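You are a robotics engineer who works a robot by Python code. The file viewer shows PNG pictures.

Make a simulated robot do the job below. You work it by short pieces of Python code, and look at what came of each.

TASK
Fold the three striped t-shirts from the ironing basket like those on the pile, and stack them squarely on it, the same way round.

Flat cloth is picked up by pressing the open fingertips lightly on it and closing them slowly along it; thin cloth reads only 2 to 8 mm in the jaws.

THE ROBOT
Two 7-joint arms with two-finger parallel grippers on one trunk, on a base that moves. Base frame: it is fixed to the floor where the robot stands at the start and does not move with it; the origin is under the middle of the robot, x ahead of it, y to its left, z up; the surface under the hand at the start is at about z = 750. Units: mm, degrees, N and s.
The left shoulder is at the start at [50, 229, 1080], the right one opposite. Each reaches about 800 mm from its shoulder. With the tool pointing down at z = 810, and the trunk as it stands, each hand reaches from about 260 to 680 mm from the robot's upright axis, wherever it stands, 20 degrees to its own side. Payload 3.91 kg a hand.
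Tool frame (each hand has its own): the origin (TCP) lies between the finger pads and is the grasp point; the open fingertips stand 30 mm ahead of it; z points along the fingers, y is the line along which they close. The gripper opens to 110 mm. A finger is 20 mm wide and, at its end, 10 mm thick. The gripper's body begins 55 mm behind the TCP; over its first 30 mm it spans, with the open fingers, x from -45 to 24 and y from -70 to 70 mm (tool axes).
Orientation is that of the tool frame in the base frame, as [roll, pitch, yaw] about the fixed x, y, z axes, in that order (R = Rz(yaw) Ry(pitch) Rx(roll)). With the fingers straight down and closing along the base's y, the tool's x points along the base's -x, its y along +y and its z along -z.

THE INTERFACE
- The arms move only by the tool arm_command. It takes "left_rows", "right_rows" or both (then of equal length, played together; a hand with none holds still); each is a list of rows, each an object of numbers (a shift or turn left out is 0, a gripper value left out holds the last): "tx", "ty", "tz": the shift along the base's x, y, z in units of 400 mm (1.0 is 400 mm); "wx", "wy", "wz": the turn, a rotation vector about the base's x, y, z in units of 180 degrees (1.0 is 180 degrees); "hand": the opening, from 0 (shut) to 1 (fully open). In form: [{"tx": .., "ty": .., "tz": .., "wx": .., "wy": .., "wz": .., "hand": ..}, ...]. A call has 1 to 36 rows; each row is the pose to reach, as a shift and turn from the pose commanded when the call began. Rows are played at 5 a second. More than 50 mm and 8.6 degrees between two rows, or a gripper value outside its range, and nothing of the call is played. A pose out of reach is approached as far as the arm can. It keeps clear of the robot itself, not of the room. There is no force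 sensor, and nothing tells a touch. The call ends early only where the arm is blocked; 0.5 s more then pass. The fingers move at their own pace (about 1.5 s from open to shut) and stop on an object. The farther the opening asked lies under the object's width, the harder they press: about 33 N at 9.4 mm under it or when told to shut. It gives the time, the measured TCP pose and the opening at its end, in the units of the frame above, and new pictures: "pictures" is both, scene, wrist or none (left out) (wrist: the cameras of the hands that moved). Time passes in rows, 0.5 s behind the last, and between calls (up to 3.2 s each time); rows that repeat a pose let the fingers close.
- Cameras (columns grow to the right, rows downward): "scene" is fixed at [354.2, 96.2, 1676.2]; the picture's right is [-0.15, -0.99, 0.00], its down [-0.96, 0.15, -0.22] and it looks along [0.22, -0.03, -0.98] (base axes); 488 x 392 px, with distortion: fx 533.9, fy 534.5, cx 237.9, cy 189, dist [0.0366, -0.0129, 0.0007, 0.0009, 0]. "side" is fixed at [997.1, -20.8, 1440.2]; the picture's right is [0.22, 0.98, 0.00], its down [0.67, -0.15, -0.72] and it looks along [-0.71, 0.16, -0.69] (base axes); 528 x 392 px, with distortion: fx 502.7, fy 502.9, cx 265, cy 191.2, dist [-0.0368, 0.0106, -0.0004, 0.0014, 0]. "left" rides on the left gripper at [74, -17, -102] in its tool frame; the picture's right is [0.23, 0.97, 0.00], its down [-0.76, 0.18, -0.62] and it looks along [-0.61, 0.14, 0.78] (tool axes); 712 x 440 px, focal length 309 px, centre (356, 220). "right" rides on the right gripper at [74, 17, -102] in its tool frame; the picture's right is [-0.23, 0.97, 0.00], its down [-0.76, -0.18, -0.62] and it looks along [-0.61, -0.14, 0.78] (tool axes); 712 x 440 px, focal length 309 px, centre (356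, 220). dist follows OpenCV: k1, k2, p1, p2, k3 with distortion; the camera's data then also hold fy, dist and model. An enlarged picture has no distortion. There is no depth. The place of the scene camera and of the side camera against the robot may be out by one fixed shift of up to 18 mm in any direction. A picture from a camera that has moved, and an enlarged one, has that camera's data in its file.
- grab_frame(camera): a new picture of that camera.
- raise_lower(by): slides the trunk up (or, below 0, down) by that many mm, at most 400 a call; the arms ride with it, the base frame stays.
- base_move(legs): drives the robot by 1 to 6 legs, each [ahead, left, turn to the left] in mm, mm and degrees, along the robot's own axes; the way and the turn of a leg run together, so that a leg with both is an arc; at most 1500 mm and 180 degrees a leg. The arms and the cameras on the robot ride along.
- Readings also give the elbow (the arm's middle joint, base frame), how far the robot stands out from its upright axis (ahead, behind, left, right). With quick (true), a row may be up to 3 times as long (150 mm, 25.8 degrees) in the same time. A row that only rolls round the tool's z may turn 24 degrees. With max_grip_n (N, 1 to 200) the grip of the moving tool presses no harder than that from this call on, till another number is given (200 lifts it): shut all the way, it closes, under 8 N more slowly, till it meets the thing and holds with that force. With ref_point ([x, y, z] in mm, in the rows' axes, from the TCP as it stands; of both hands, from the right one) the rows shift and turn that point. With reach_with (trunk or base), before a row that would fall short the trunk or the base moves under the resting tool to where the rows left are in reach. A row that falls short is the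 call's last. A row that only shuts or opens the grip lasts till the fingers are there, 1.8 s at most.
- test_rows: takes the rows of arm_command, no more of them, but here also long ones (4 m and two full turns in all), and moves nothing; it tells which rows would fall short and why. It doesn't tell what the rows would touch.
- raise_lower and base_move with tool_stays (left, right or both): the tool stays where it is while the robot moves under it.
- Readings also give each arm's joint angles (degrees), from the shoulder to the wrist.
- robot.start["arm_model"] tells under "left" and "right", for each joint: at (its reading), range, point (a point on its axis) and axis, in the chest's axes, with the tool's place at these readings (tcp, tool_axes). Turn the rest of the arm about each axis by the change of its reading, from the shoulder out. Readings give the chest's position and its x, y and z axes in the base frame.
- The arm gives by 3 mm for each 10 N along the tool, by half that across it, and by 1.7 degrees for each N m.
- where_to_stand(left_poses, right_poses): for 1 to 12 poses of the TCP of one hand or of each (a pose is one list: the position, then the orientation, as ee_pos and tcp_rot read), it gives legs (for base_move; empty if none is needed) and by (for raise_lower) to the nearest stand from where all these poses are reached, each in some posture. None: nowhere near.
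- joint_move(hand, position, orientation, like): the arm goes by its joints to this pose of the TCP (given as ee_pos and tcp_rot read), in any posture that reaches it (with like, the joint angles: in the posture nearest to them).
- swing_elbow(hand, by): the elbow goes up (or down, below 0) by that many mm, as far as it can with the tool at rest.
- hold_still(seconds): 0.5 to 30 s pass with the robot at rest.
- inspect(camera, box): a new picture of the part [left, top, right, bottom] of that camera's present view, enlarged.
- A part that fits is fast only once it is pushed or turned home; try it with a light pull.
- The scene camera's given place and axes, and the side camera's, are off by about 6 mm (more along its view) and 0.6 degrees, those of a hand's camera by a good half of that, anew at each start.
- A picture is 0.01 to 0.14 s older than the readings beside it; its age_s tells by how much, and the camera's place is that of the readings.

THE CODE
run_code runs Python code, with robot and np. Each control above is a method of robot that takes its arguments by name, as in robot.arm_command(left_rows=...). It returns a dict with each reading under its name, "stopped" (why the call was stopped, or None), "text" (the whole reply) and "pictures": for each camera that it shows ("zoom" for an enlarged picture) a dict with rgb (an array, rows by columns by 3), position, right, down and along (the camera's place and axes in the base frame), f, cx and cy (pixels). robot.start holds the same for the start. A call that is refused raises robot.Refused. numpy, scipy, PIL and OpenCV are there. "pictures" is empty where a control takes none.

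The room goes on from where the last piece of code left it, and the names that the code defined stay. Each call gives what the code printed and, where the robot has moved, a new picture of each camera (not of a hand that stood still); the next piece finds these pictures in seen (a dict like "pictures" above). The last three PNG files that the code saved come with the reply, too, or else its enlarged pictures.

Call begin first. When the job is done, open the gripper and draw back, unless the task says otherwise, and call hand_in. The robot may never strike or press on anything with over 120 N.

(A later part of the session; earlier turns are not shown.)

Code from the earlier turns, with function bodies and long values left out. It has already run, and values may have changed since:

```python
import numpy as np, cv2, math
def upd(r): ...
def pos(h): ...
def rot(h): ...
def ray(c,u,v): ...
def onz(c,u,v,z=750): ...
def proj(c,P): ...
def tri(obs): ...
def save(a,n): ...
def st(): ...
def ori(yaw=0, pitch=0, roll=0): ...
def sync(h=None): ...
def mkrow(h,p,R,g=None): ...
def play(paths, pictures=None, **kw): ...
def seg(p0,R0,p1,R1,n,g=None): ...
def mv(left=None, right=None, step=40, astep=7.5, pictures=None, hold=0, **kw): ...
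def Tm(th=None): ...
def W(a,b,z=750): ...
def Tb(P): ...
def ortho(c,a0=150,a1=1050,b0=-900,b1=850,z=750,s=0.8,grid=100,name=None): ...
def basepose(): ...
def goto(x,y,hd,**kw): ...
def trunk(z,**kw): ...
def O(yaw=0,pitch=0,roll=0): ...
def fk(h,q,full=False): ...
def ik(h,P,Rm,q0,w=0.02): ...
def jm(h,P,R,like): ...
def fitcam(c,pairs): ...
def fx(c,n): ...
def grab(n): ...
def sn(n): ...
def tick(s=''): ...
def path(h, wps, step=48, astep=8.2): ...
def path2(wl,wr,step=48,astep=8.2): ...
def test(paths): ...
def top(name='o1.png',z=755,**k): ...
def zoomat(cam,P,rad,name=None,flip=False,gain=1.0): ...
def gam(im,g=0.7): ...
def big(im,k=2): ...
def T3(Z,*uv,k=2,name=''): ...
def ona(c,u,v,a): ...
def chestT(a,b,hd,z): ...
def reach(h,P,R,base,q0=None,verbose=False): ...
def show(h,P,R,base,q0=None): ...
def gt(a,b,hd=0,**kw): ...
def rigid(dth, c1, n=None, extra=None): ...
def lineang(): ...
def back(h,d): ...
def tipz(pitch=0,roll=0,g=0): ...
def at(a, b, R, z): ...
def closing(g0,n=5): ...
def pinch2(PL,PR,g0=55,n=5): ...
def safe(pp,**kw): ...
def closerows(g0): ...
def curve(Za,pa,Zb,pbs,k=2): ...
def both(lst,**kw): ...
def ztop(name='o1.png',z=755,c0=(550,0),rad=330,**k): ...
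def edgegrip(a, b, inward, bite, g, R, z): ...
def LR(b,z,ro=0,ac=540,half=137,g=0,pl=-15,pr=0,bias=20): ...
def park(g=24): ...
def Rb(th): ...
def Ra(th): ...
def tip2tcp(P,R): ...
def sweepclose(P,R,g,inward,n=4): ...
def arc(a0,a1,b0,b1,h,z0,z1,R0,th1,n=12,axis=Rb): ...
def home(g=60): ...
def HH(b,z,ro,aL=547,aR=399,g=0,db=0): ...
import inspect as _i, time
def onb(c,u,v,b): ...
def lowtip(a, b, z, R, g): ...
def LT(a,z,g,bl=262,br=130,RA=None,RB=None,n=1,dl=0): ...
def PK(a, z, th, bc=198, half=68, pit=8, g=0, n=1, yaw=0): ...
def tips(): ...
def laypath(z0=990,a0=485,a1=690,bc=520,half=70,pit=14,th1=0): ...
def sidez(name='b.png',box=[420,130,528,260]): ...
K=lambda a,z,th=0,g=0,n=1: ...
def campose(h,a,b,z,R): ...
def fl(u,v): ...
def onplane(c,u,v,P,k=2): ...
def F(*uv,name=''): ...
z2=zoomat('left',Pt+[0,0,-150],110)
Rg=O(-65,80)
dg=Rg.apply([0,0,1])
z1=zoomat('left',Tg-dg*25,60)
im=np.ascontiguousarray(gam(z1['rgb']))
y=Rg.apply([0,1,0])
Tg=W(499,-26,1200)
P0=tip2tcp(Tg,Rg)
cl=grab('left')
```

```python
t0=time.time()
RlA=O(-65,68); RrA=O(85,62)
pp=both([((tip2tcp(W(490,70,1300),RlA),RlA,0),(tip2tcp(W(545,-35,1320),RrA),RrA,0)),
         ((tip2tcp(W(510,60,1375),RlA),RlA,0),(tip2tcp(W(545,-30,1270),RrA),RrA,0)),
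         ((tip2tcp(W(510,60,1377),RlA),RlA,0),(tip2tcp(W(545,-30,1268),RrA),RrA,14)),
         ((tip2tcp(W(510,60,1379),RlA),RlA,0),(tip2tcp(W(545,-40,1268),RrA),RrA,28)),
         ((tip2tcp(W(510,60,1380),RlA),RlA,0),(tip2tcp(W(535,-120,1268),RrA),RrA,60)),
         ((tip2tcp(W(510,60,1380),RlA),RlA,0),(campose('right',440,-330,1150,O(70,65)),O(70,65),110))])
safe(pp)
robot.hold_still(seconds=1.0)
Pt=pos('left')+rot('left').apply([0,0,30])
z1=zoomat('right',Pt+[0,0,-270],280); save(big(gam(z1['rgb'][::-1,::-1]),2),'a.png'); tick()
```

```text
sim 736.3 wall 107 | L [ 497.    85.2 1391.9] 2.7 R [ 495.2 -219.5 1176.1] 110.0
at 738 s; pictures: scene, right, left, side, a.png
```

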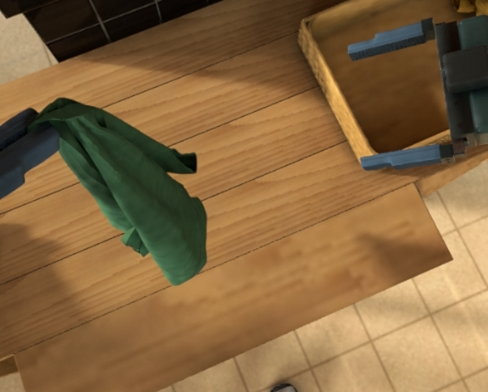

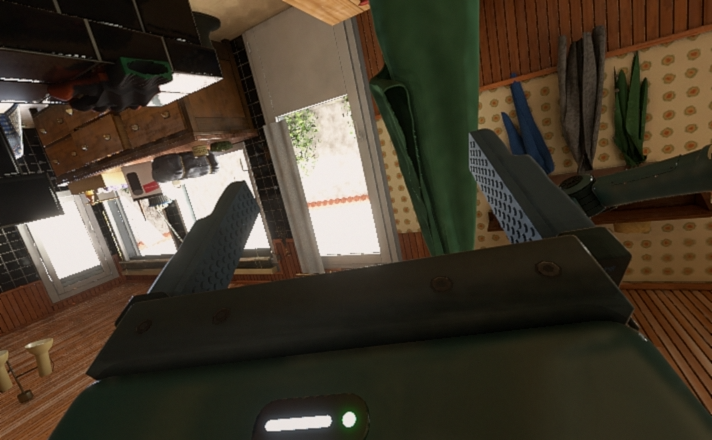

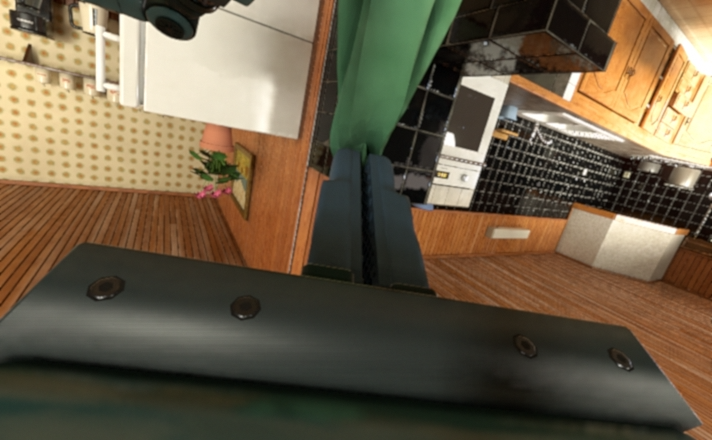

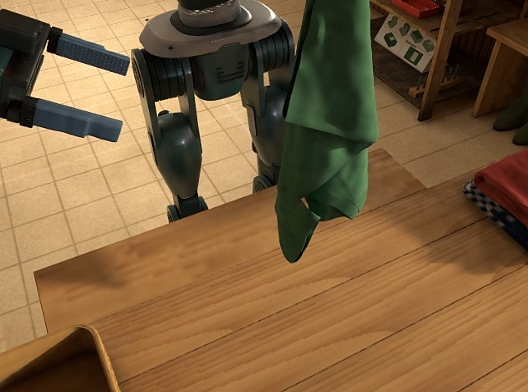

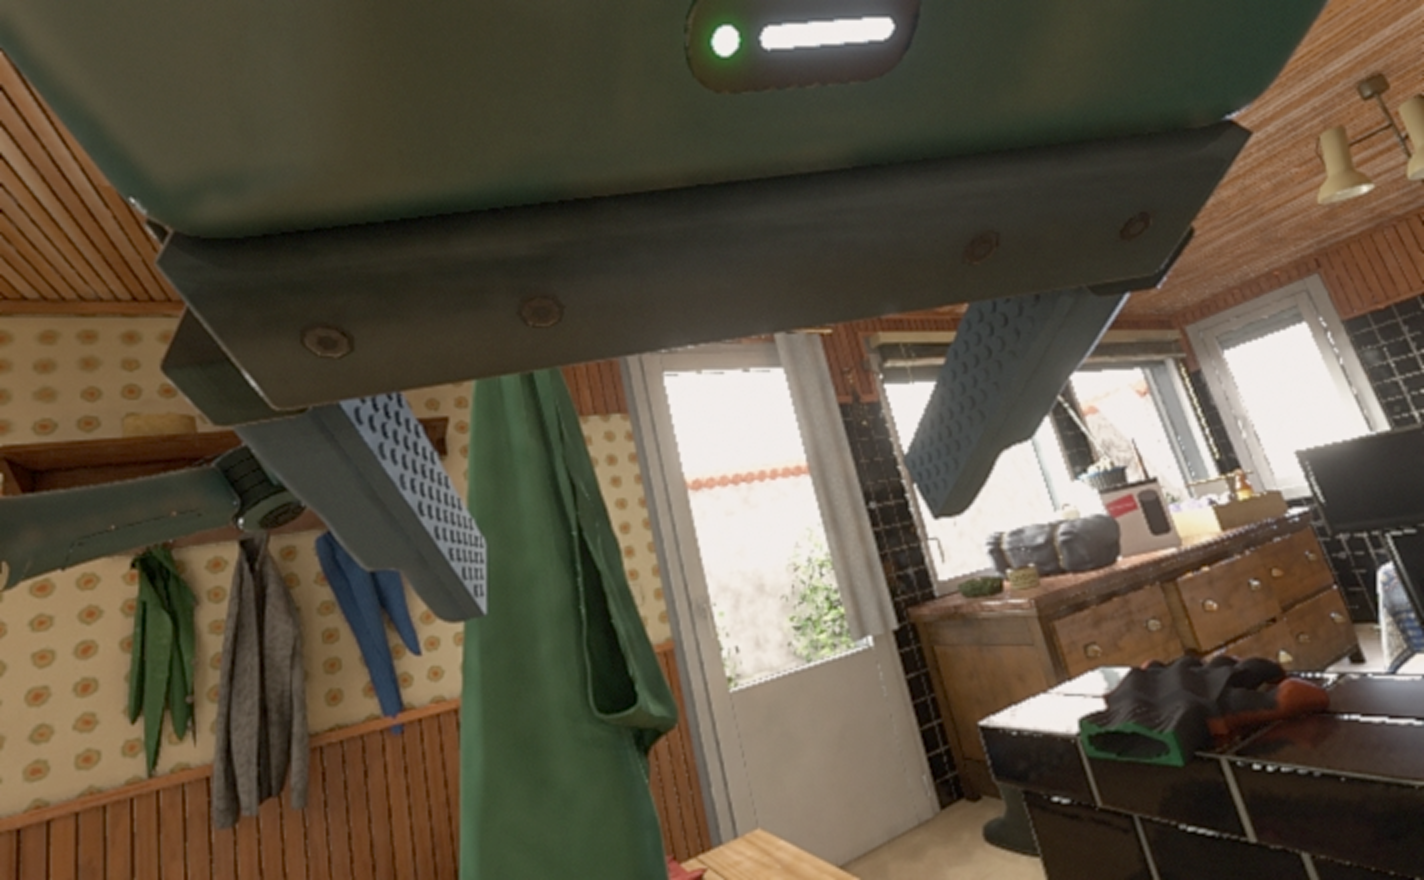

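```python
t0=time.time()
X=onplane(z1,*fl(610,715),Pt); print(X)
Pc=W(*X)
z1=zoomat('right',Pc+[0,0,30],90); save(big(gam(z1['rgb'][::-1,::-1],0.55),2),'a.png')
z2=zoomat('scene',W(560,0,1080),90); save(big(gam(z2['rgb']),2),'b.png')
z3=zoomat('side',W(540,30,1000),150); save(big(gam(z3['rgb']),2),'c.png')
```

```text
[ 539.3   54.2 1089.3]
at 743 s; pictures: a.png, b.png, c.png
```

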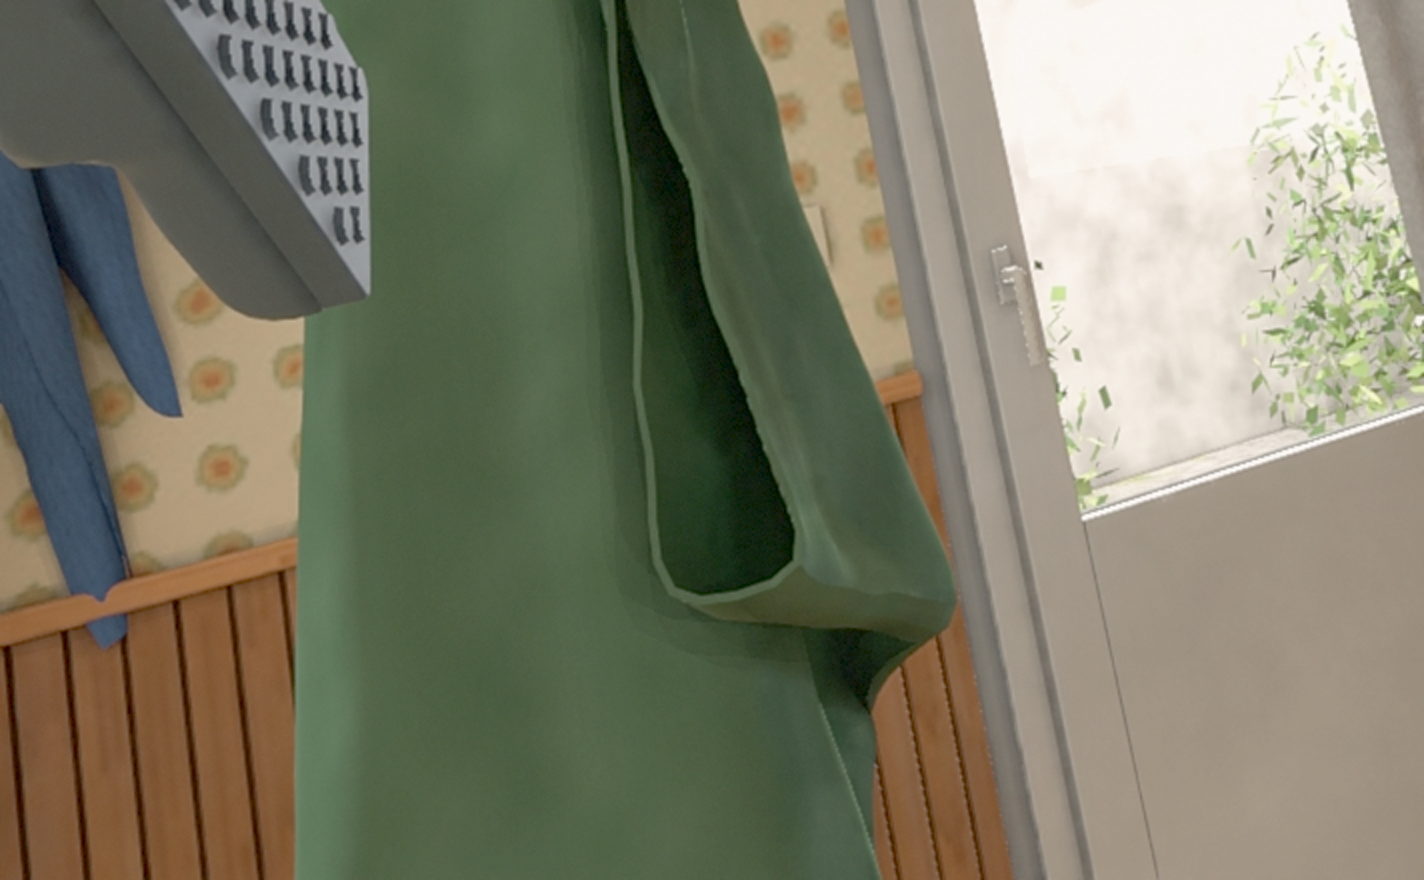

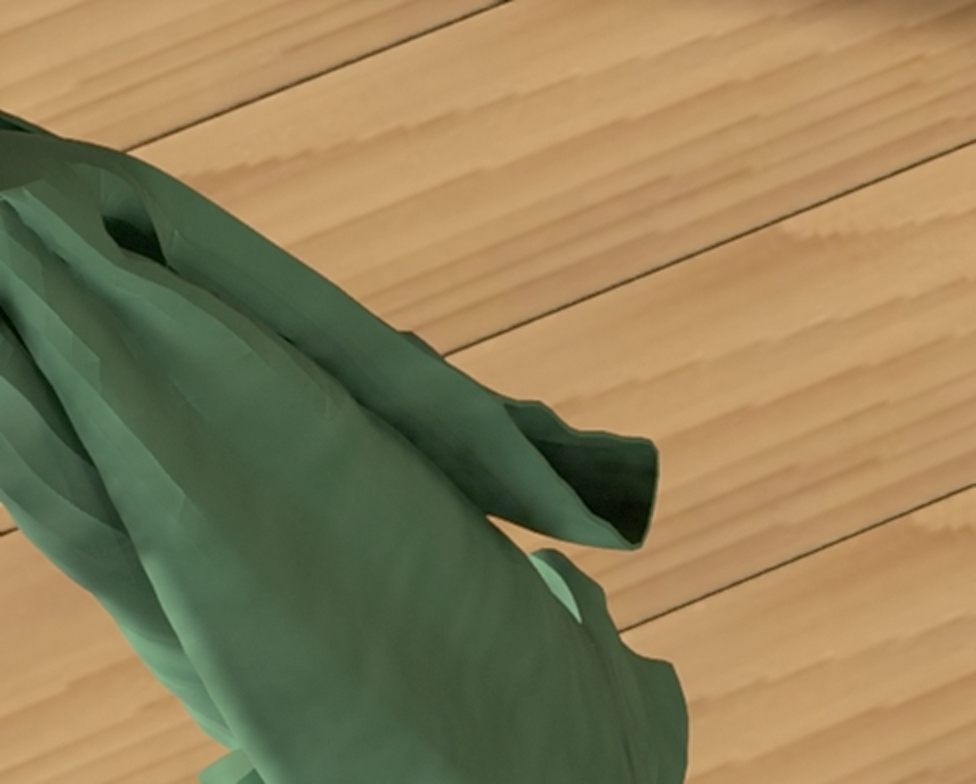

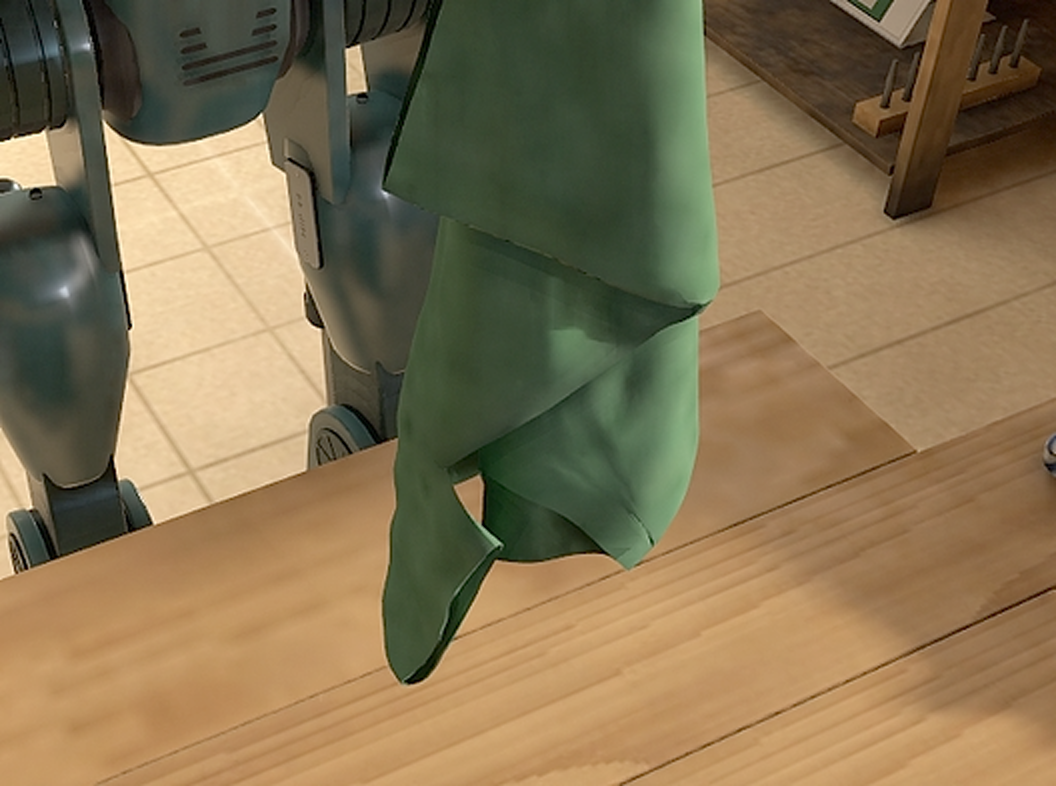

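```python
Z=[z1,z2,z3]
A_=T3(Z,fl(680,598),(635,548),None,name='near layer bottom')
B_=T3(Z,fl(800,562),(657,442),(385,190),name='far layer bottom')
T3(Z,fl(950,610),None,(715,295),name='knee')
T3(Z,fl(615,30),(505,405),None,name='hem up')
print(Tb(z1['position']))
```

```text
near layer bottom [ 509.6  -16.4 1102.1] [1.7 1.7]
far layer bottom [ 527.6  -29.  1105.1] [0.8 0.6 1.1]
knee [ 589.9   69.2 1069.4] [0.4 0.4]
hem up [ 519.5   -2.  1197.3] [0. 0.]
[ 435.5 -329.7 1152.8]
at 743 s; pictures: none, as the robot has not moved
```

```python
t0=time.time()
def lineup(h,Tg,Rg,g,name='a.png',rad=60):
    dg=Rg.apply([0,0,1]); y=Rg.apply([0,1,0])
    z=zoomat(h,Tg-dg*25,rad); im=np.ascontiguousarray(gam(z['rgb'],0.6))
    for s in (-1,1):
        pts=proj(z,np.array([Tg-dg*k+y*s*g/2 for k in (55,30,0)])).astype(int)
        cv2.polylines(im,[pts.reshape(-1,1,2)],False,(255,0,0),1)
        for q in pts[1:]: cv2.circle(im,tuple(int(x) for x in q),2,(255,0,0),-1)
    save(big(im[::-1,::-1],2),name); return z
Rg=O(55,75); Tg=W(539,4,1113); dg=Rg.apply([0,0,1])
safe({'right':path('right',[(tip2tcp(Tg-dg*130,Rg),Rg,44),(tip2tcp(Tg-dg*65,Rg),Rg,44,3)])})
z1=lineup('right',Tg,Rg,44); tick()
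```

```text
sim 744.7 wall 33 | L [ 496.8   85.  1392. ] 2.7 R [ 485.7  -70.7 1139.2] 44.5
at 746 s; pictures: scene, right, side, a.png
```

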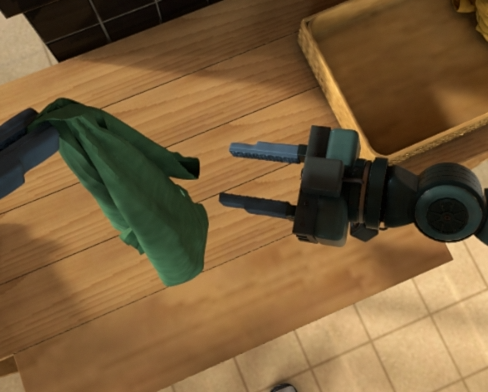

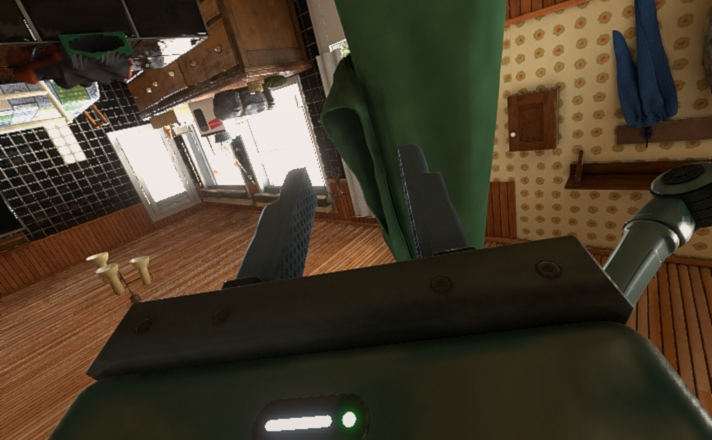

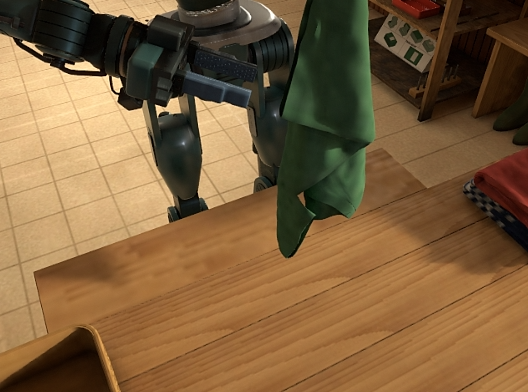

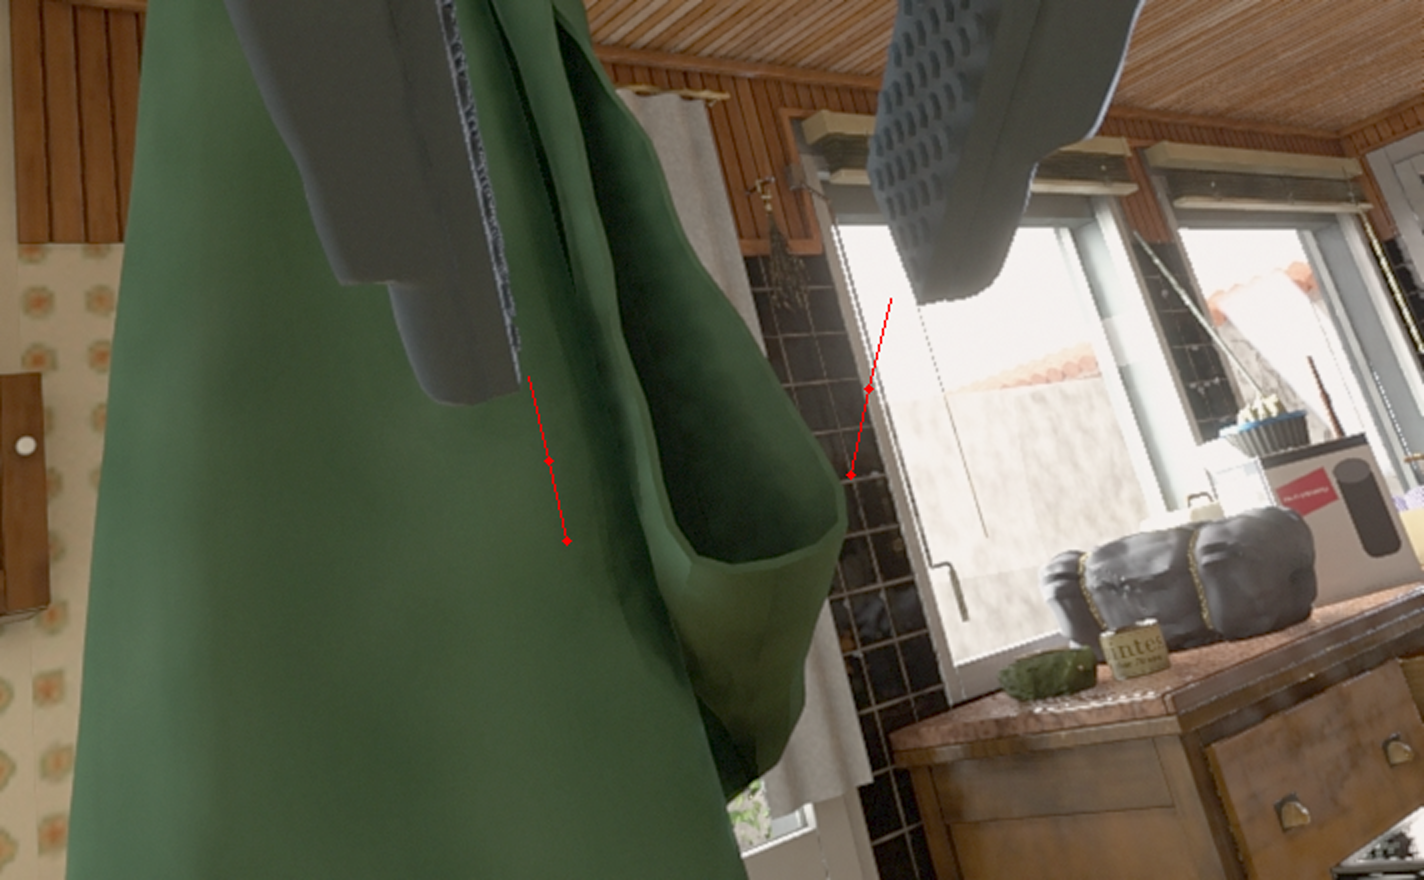

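```python
t0=time.time()
Tg=W(541,3,1113); P0=tip2tcp(Tg,Rg)
safe({'right':path('right',[(P0-dg*30,Rg,46),(P0,Rg,46,2),(P0,Rg,32),(P0,Rg,18),(P0,Rg,0,2)])}); tick()
def HB(bL,bR,z,p,a=520,yl=-90,yr=90,n=1,zr=None):
    A=O(yl,p); B=O(yr,p)
    return ((tip2tcp(W(a,bL,z),A),A,0,n),(tip2tcp(W(a,bR,z if zr is None else zr),B),B,0,n))
pp=both([HB(110,-40,1340,62,520,-72,65,zr=1180),HB(170,-70,1300,48,510,-80,78,zr=1260),HB(215,-75,1290,35,500,-85,85,n=3)])
safe(pp); tick()
```

```text
sim 757.9 wall 126 | L [ 497.1   85.1 1391.9] 2.7 R [ 521.4  -20.2 1123.3] 2.9
 sim 760.3 wall 161 | L [ 499.6  233.7 1314.8] 2.7 R [ 495.8  -92.  1318.6] 2.9
at 760 s; pictures: scene, right, left, side
```

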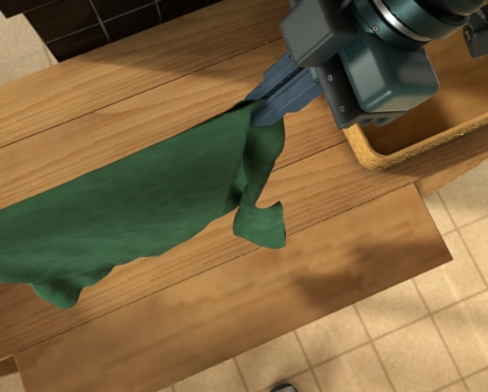

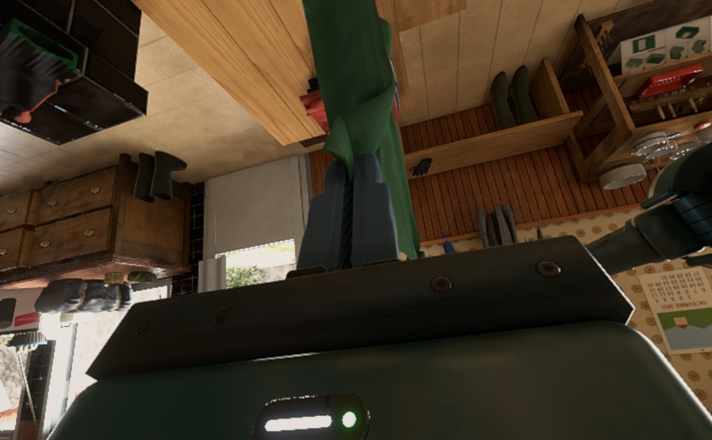

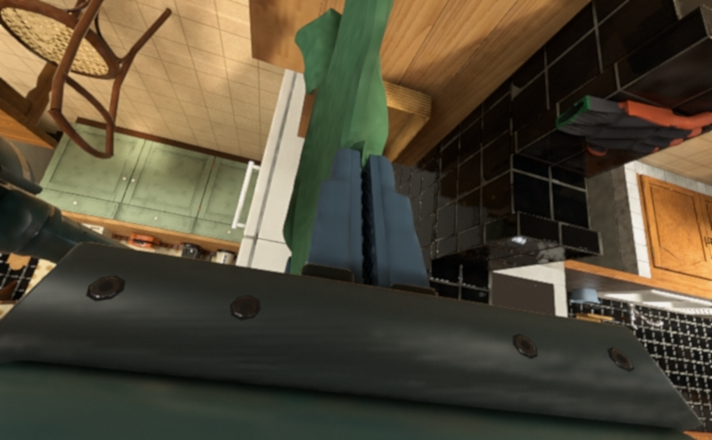

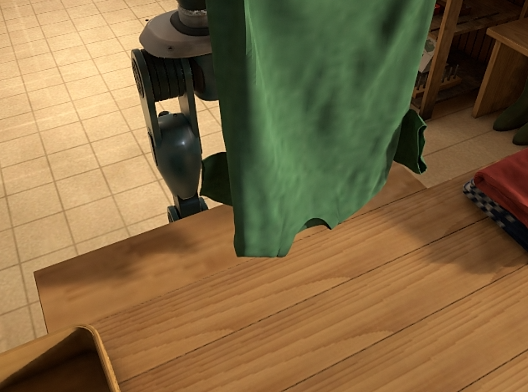

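```python
z3=robot.inspect(camera='side',box=[150,40,460,280])['pictures']['zoom']; save(big(gam(z3['rgb']),2),'a.png')
z3=robot.inspect(camera='side',box=[270,180,370,260])['pictures']['zoom']; save(big(gam(z3['rgb']),2),'b.png')
z2=robot.inspect(camera='scene',box=[0,70,330,330])['pictures']['zoom']; save(big(gam(z2['rgb'],0.55),2),'c.png')
print(tips()); st()
```

```text
(array([ 500.9,  216.5, 1290.2]), array([ 497.3,  -74.9, 1294. ]))
clock 760.3
left_ee_pos [422.1, 355.0, 1314.8]
left_tcp_rot [-179.7, 34.9, 109.8]
left_opening 2.7
left_joint angles [104.9, 43.8, -76.6, 90.1, 121.4, -84.2, -32.5]
left_elbow [147.7, 597.4, 1346.5]
right_ee_pos [502.7, 39.5, 1318.6]
right_tcp_rot [180.0, 34.8, -80.2]
right_opening 2.9
right_joint angles [104.8, 52.9, -75.8, 89.2, 123.3, -89.8, -39.4]
right_elbow [348.4, -275.4, 1339.7]
robot x, y, heading [-6.0, 108.0, 15.1]
chest position [-6.1, 109.6, 1283.6]
trunk travel left (down, up) [-502.0, 1.0]
at 766 s; pictures: a.png, b.png, c.png
```

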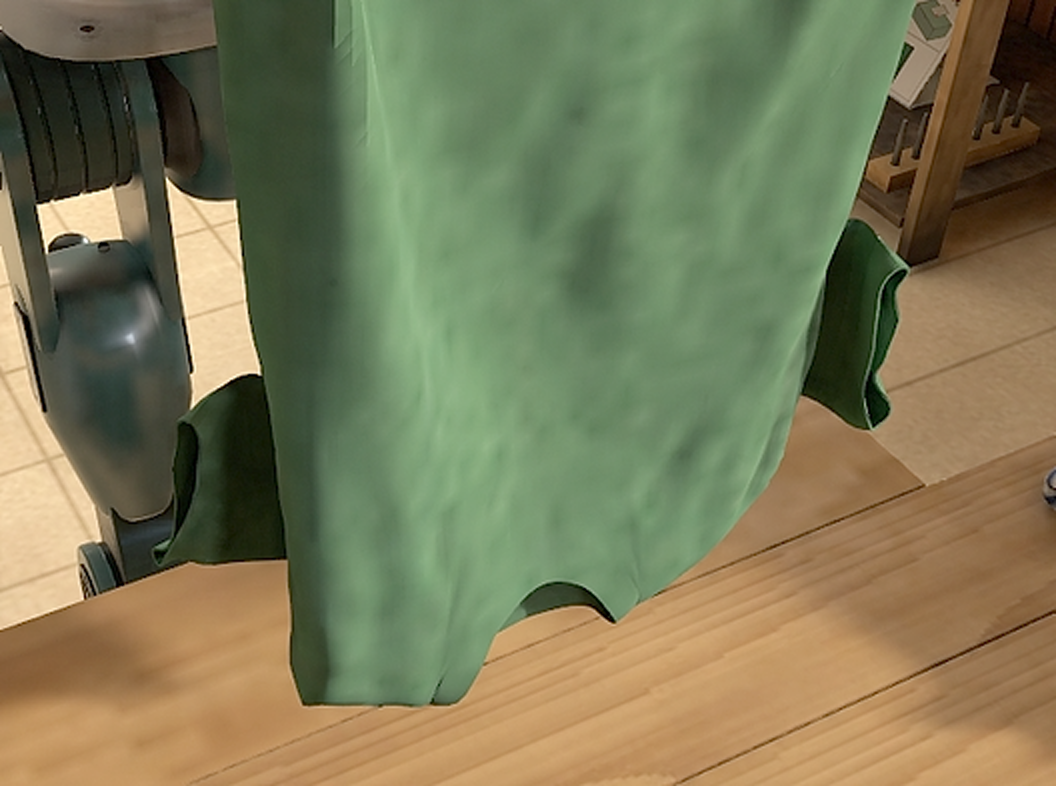

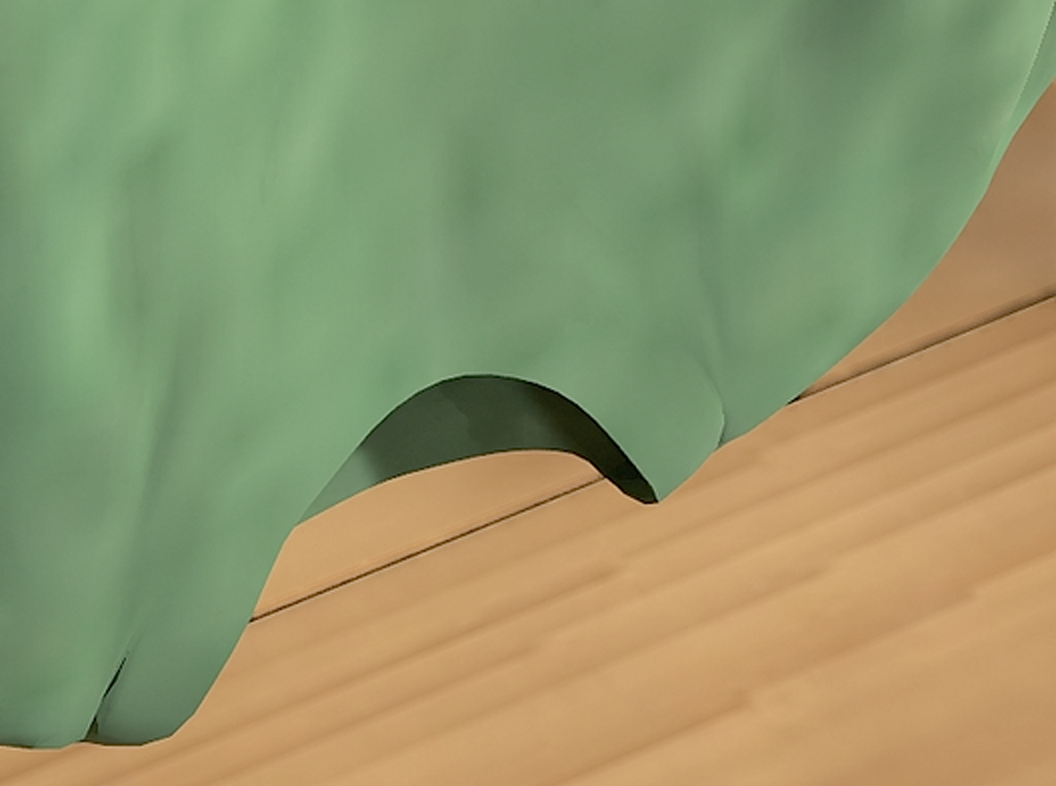

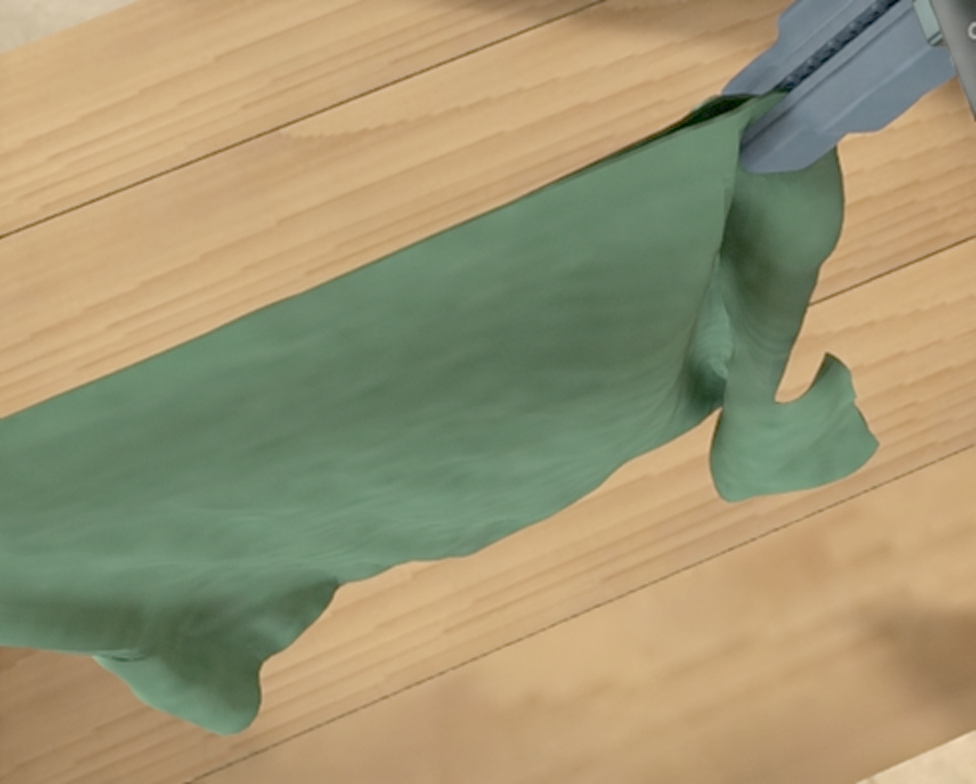

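```python
t0=time.time()
def HP(ac,bc,z,ang,half=152,pl=0,pr=0,bl=0,br=0,ro=0,rol=None,g=0,n=1):
    # hem pair by fingertips; ang 0: along b (left hand left), -90: along a (left hand far)
    u=np.array([-np.sin(np.radians(ang)),np.cos(np.radians(ang))])
    A=Ra(ro*0.5 if rol is None else rol)*O(-90+ang+bl,pl); B=Ra(ro)*O(90+ang+br,pr)
    return ((tip2tcp(W(ac+half*u[0],bc+half*u[1],z),A),A,g,n),(tip2tcp(W(ac-half*u[0],bc-half*u[1],z),B),B,g,n))
for (pl,pr,bl,br,z) in [(-15,0,20,-20,1245),(-15,0,20,0,1245),(-20,5,25,0,1245),(-10,10,20,0,1245)]:
    pp=both([HP(510,100,1270,-25,149,18,22,8,-3),HP(530,140,1255,-55,151,0,10,bl*.7,br*.6),HP(540,170,z,-90,152,pl,pr,bl,br)])
    print((pl,pr,bl,br,z),len(pp['left'])); test(pp)
```

```text
(-15, 0, 20, -20, 1245) 15
left hand would fall short: row 9, 10, 11, 12, 13, 14, 15 (row 9: joint 4 at its end (1 is at the shoulder); short by 18.0 mm and 6.0 degrees; no clear posture reaches the last pose from here; it does with the base 100.0 mm ahead and 0.0 to the left; it does with the tool turned by [17.0, -25.0, 0.0] degrees about the base axes; with reach_with the robot looks for a place from which the rows are in reach)
right hand would fall short: row 15 (row 15: the arm would meet the other arm; short by 19.0 mm and 7.0 degrees; another posture of the arm reaches the last pose; with reach_with the robot looks for a place from which the rows are in reach)
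(-15, 0, 20, 0, 1245) 13
left hand would fall short: row 8, 9, 10, 11, 12, 13 (row 8: joint 4 at its end (1 is at the shoulder); short by 18.0 mm and 7.0 degrees; no clear posture reaches the last pose from here; it does with the base 100.0 mm ahead and 0.0 to the left; it does with the tool turned by [17.0, -25.0, 0.0] degrees about the base axes; with reach_with the robot looks for a place from which the rows are in reach)
(-20, 5, 25, 0, 1245) 13
left hand would fall short: row 8, 9, 10, 11, 12, 13 (row 8: the arm is stretched; short by 18.0 mm and 6.0 degrees; another posture of the arm reaches the last pose; with reach_with the robot looks for a place from which the rows are in reach)
right hand would fall short: row 13 (row 13: the arm would meet the other arm; short by 23.0 mm and 7.0 degrees; another posture of the arm reaches the last pose; with reach_with the robot looks for a place from which the rows are in reach)
(-10, 10, 20, 0, 1245) 13
left hand would fall short: row 8, 9, 10, 11, 12, 13 (row 8: joint 4 at its end (1 is at the shoulder); short by 18.0 mm and 7.0 degrees; no clear posture reaches the last pose from here; it does with the base 100.0 mm ahead and 0.0 to the left; it does with the tool turned by [17.0, -25.0, 0.0] degrees about the base axes; with reach_with the robot looks for a place from which the rows are in reach)
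at 768 s; pictures: scene, side
```

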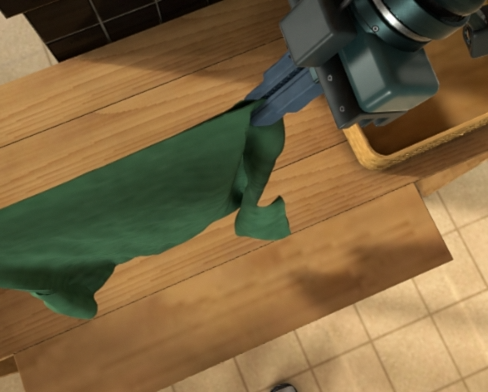

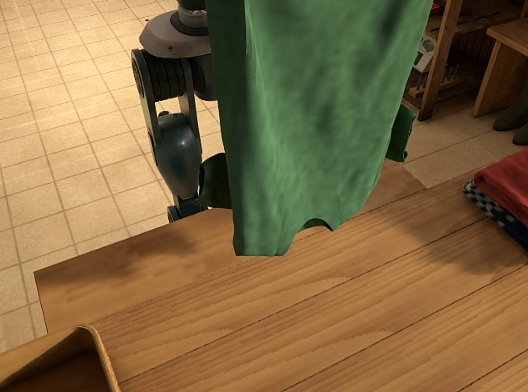

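```python
t0=time.time()
gt(76,106,0); print(tips())
for (pl,pr,bl,br,z) in [(-15,0,20,-20,1245),(-15,0,20,0,1245),(-22,0,20,0,1245)]:
    pp=both([HP(545,100,1270,-25,149,12,22,8,-3),HP(540,140,1255,-55,151,-5,10,bl*.7,br*.6),HP(540,180,z,-90,152,pl,pr,bl,br)])
    print((pl,pr,bl,br,z),len(pp['left'])); test(pp)
tick()
```

```text
base [ 45.7 124.2  15.1] table [ 76.3 108.1]
(array([ 552.3,  215.1, 1291.3]), array([ 552.2,  -76.6, 1292.4]))
(-15, 0, 20, -20, 1245) 15
every row is in reach
(-15, 0, 20, 0, 1245) 13
every row is in reach
(-22, 0, 20, 0, 1245) 13
every row is in reach
 sim 769.1 wall 19 | L [ 551.   232.2 1315.9] 2.7 R [ 550.6  -93.7 1317. ] 2.9
at 770 s; pictures: scene, right, left, side
```

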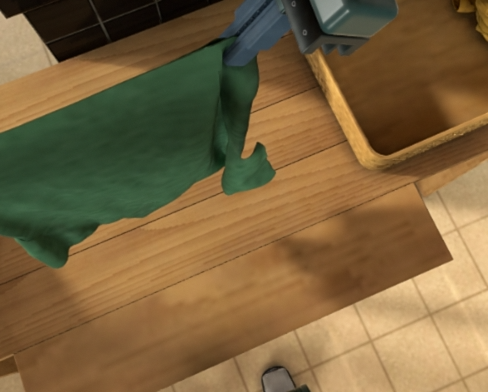

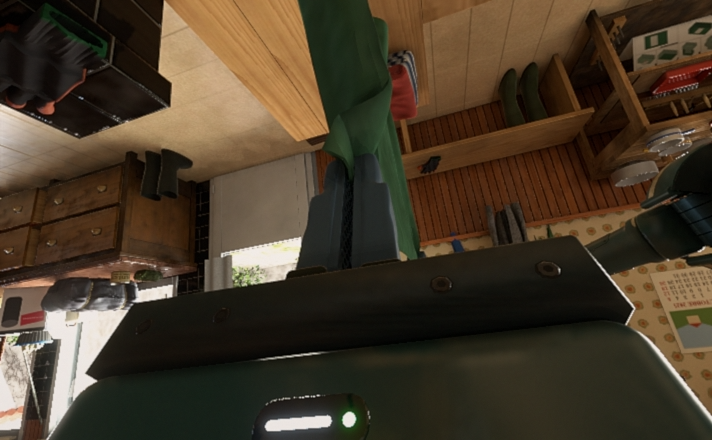

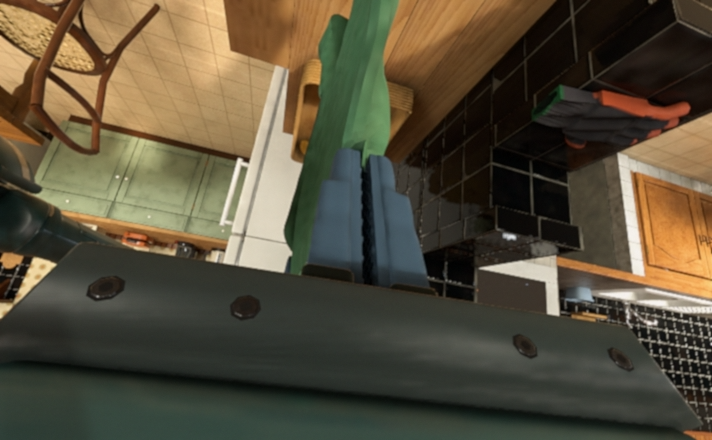

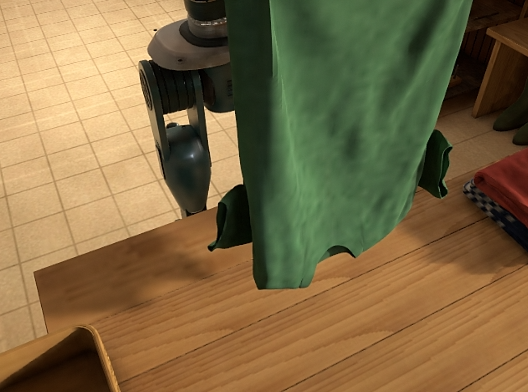

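```python
t0=time.time()
pp=both([HP(545,100,1270,-25,149,12,22,8,-3),HP(540,140,1255,-55,151,-5,10,14,0),HP(540,180,1245,-90,152,-15,0,20,0)])
safe(pp); robot.hold_still(seconds=1.0); print(tips()); tick(); st()
```

```text
(array([ 691.7,  180.3, 1245.5]), array([ 390.7,  178.7, 1242.7]))
 sim 777.1 wall 60 | L [ 684.5  177.6 1274.5] 2.7 R [ 390.6  178.7 1272.7] 2.9
clock 777.1
left_ee_pos [615.2, 348.7, 1274.5]
left_tcp_rot [-179.8, -14.9, 34.8]
left_opening 2.7
left_joint angles [108.9, 6.3, -90.3, 49.8, 89.8, -96.7, -117.8]
left_elbow [314.4, 448.0, 1386.5]
right_ee_pos [331.0, 273.7, 1272.7]
right_tcp_rot [-179.9, 0.2, -164.8]
right_opening 2.9
right_joint angles [126.7, 3.7, -92.4, 96.0, 126.3, -86.9, 90.4]
right_elbow [395.3, -19.4, 1469.5]
robot x, y, heading [45.9, 124.2, 15.1]
chest position [47.0, 123.8, 1283.9]
trunk travel left (down, up) [-503.0, 0.0]
at 778 s; pictures: scene, right, left, side
```

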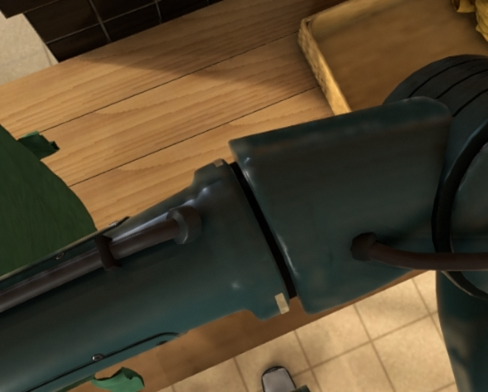

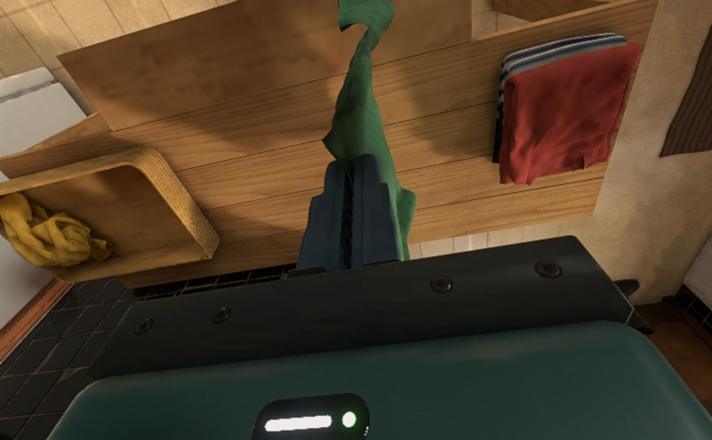

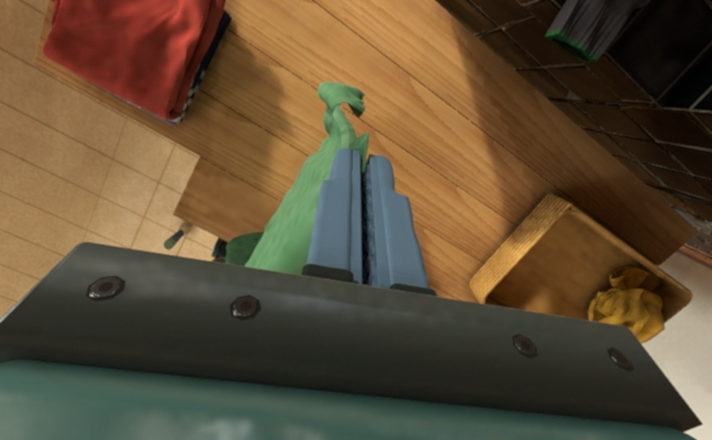

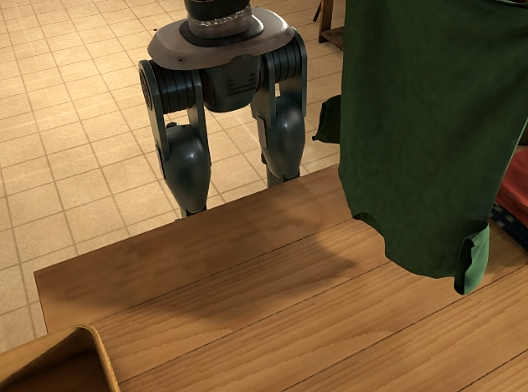

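```python
t0=time.time()
Hh=lambda b,z,ro=0,n=1,half=152,g=0,ac=540: HP(ac,b,z,-90,half,-15,0,20,0,ro,g=g,n=n)
gt(76,245,0); print(tips())
pp=both([Hh(335,1240,n=2),Hh(335,1238,n=3)]); safe(pp); tick()
pq=path2([x[0] for x in [Hh(295,1215),Hh(235,1172),Hh(192,1128)]],[x[1] for x in [Hh(295,1215),Hh(235,1172),Hh(192,1128)]],step=140,astep=20)
test(pq)
```

```text
base [  9.  252.2  15. ] table [ 74.  241.3]
(array([ 692.3,  309.7, 1247.1]), array([ 390. ,  310.2, 1243.8]))
 sim 786.6 wall 75 | L [ 685.3  333.8 1265.5] 2.7 R [ 387.1  336.8 1269.2] 2.9
every row is in reach
at 787 s; pictures: scene, right, left, side
```

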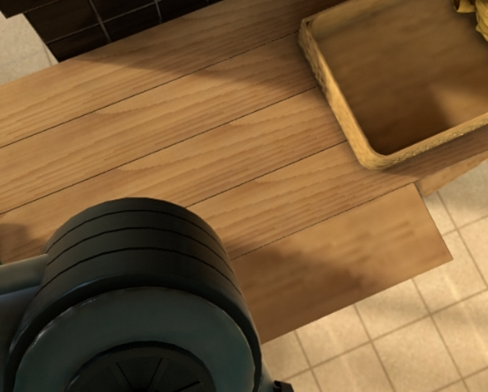

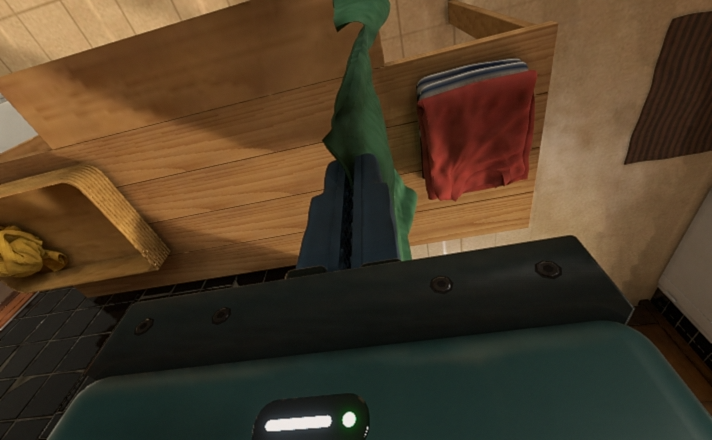

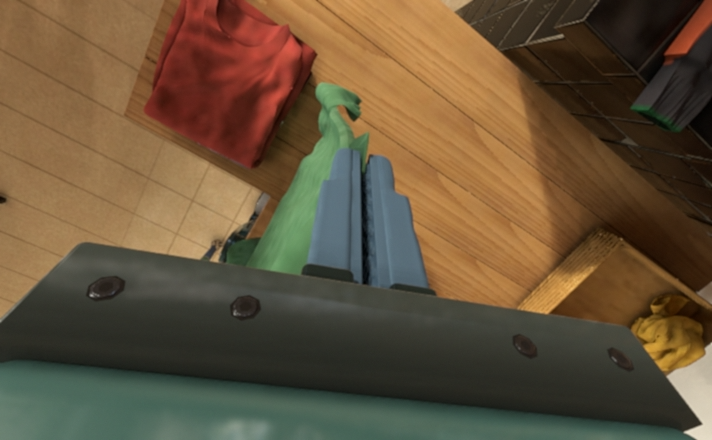

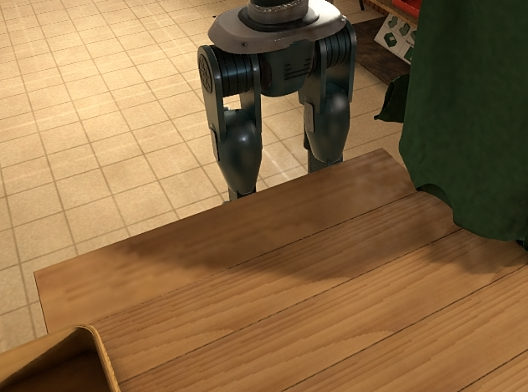

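```python
t0=time.time()
safe(pq,quick=True); print(tips()); tick()
z3=zoomat('side',W(540,280,800),230); save(big(gam(z3['rgb'],0.6),2),'a.png')
```

```text
(array([ 696.1,  197.6, 1125.2]), array([ 387.5,  190.9, 1125. ]))
 sim 790.3 wall 40 | L [ 688.8  195.  1154.2] 2.7 R [ 387.5  191.  1155. ] 2.9
at 791 s; pictures: scene, right, left, side, a.png
```

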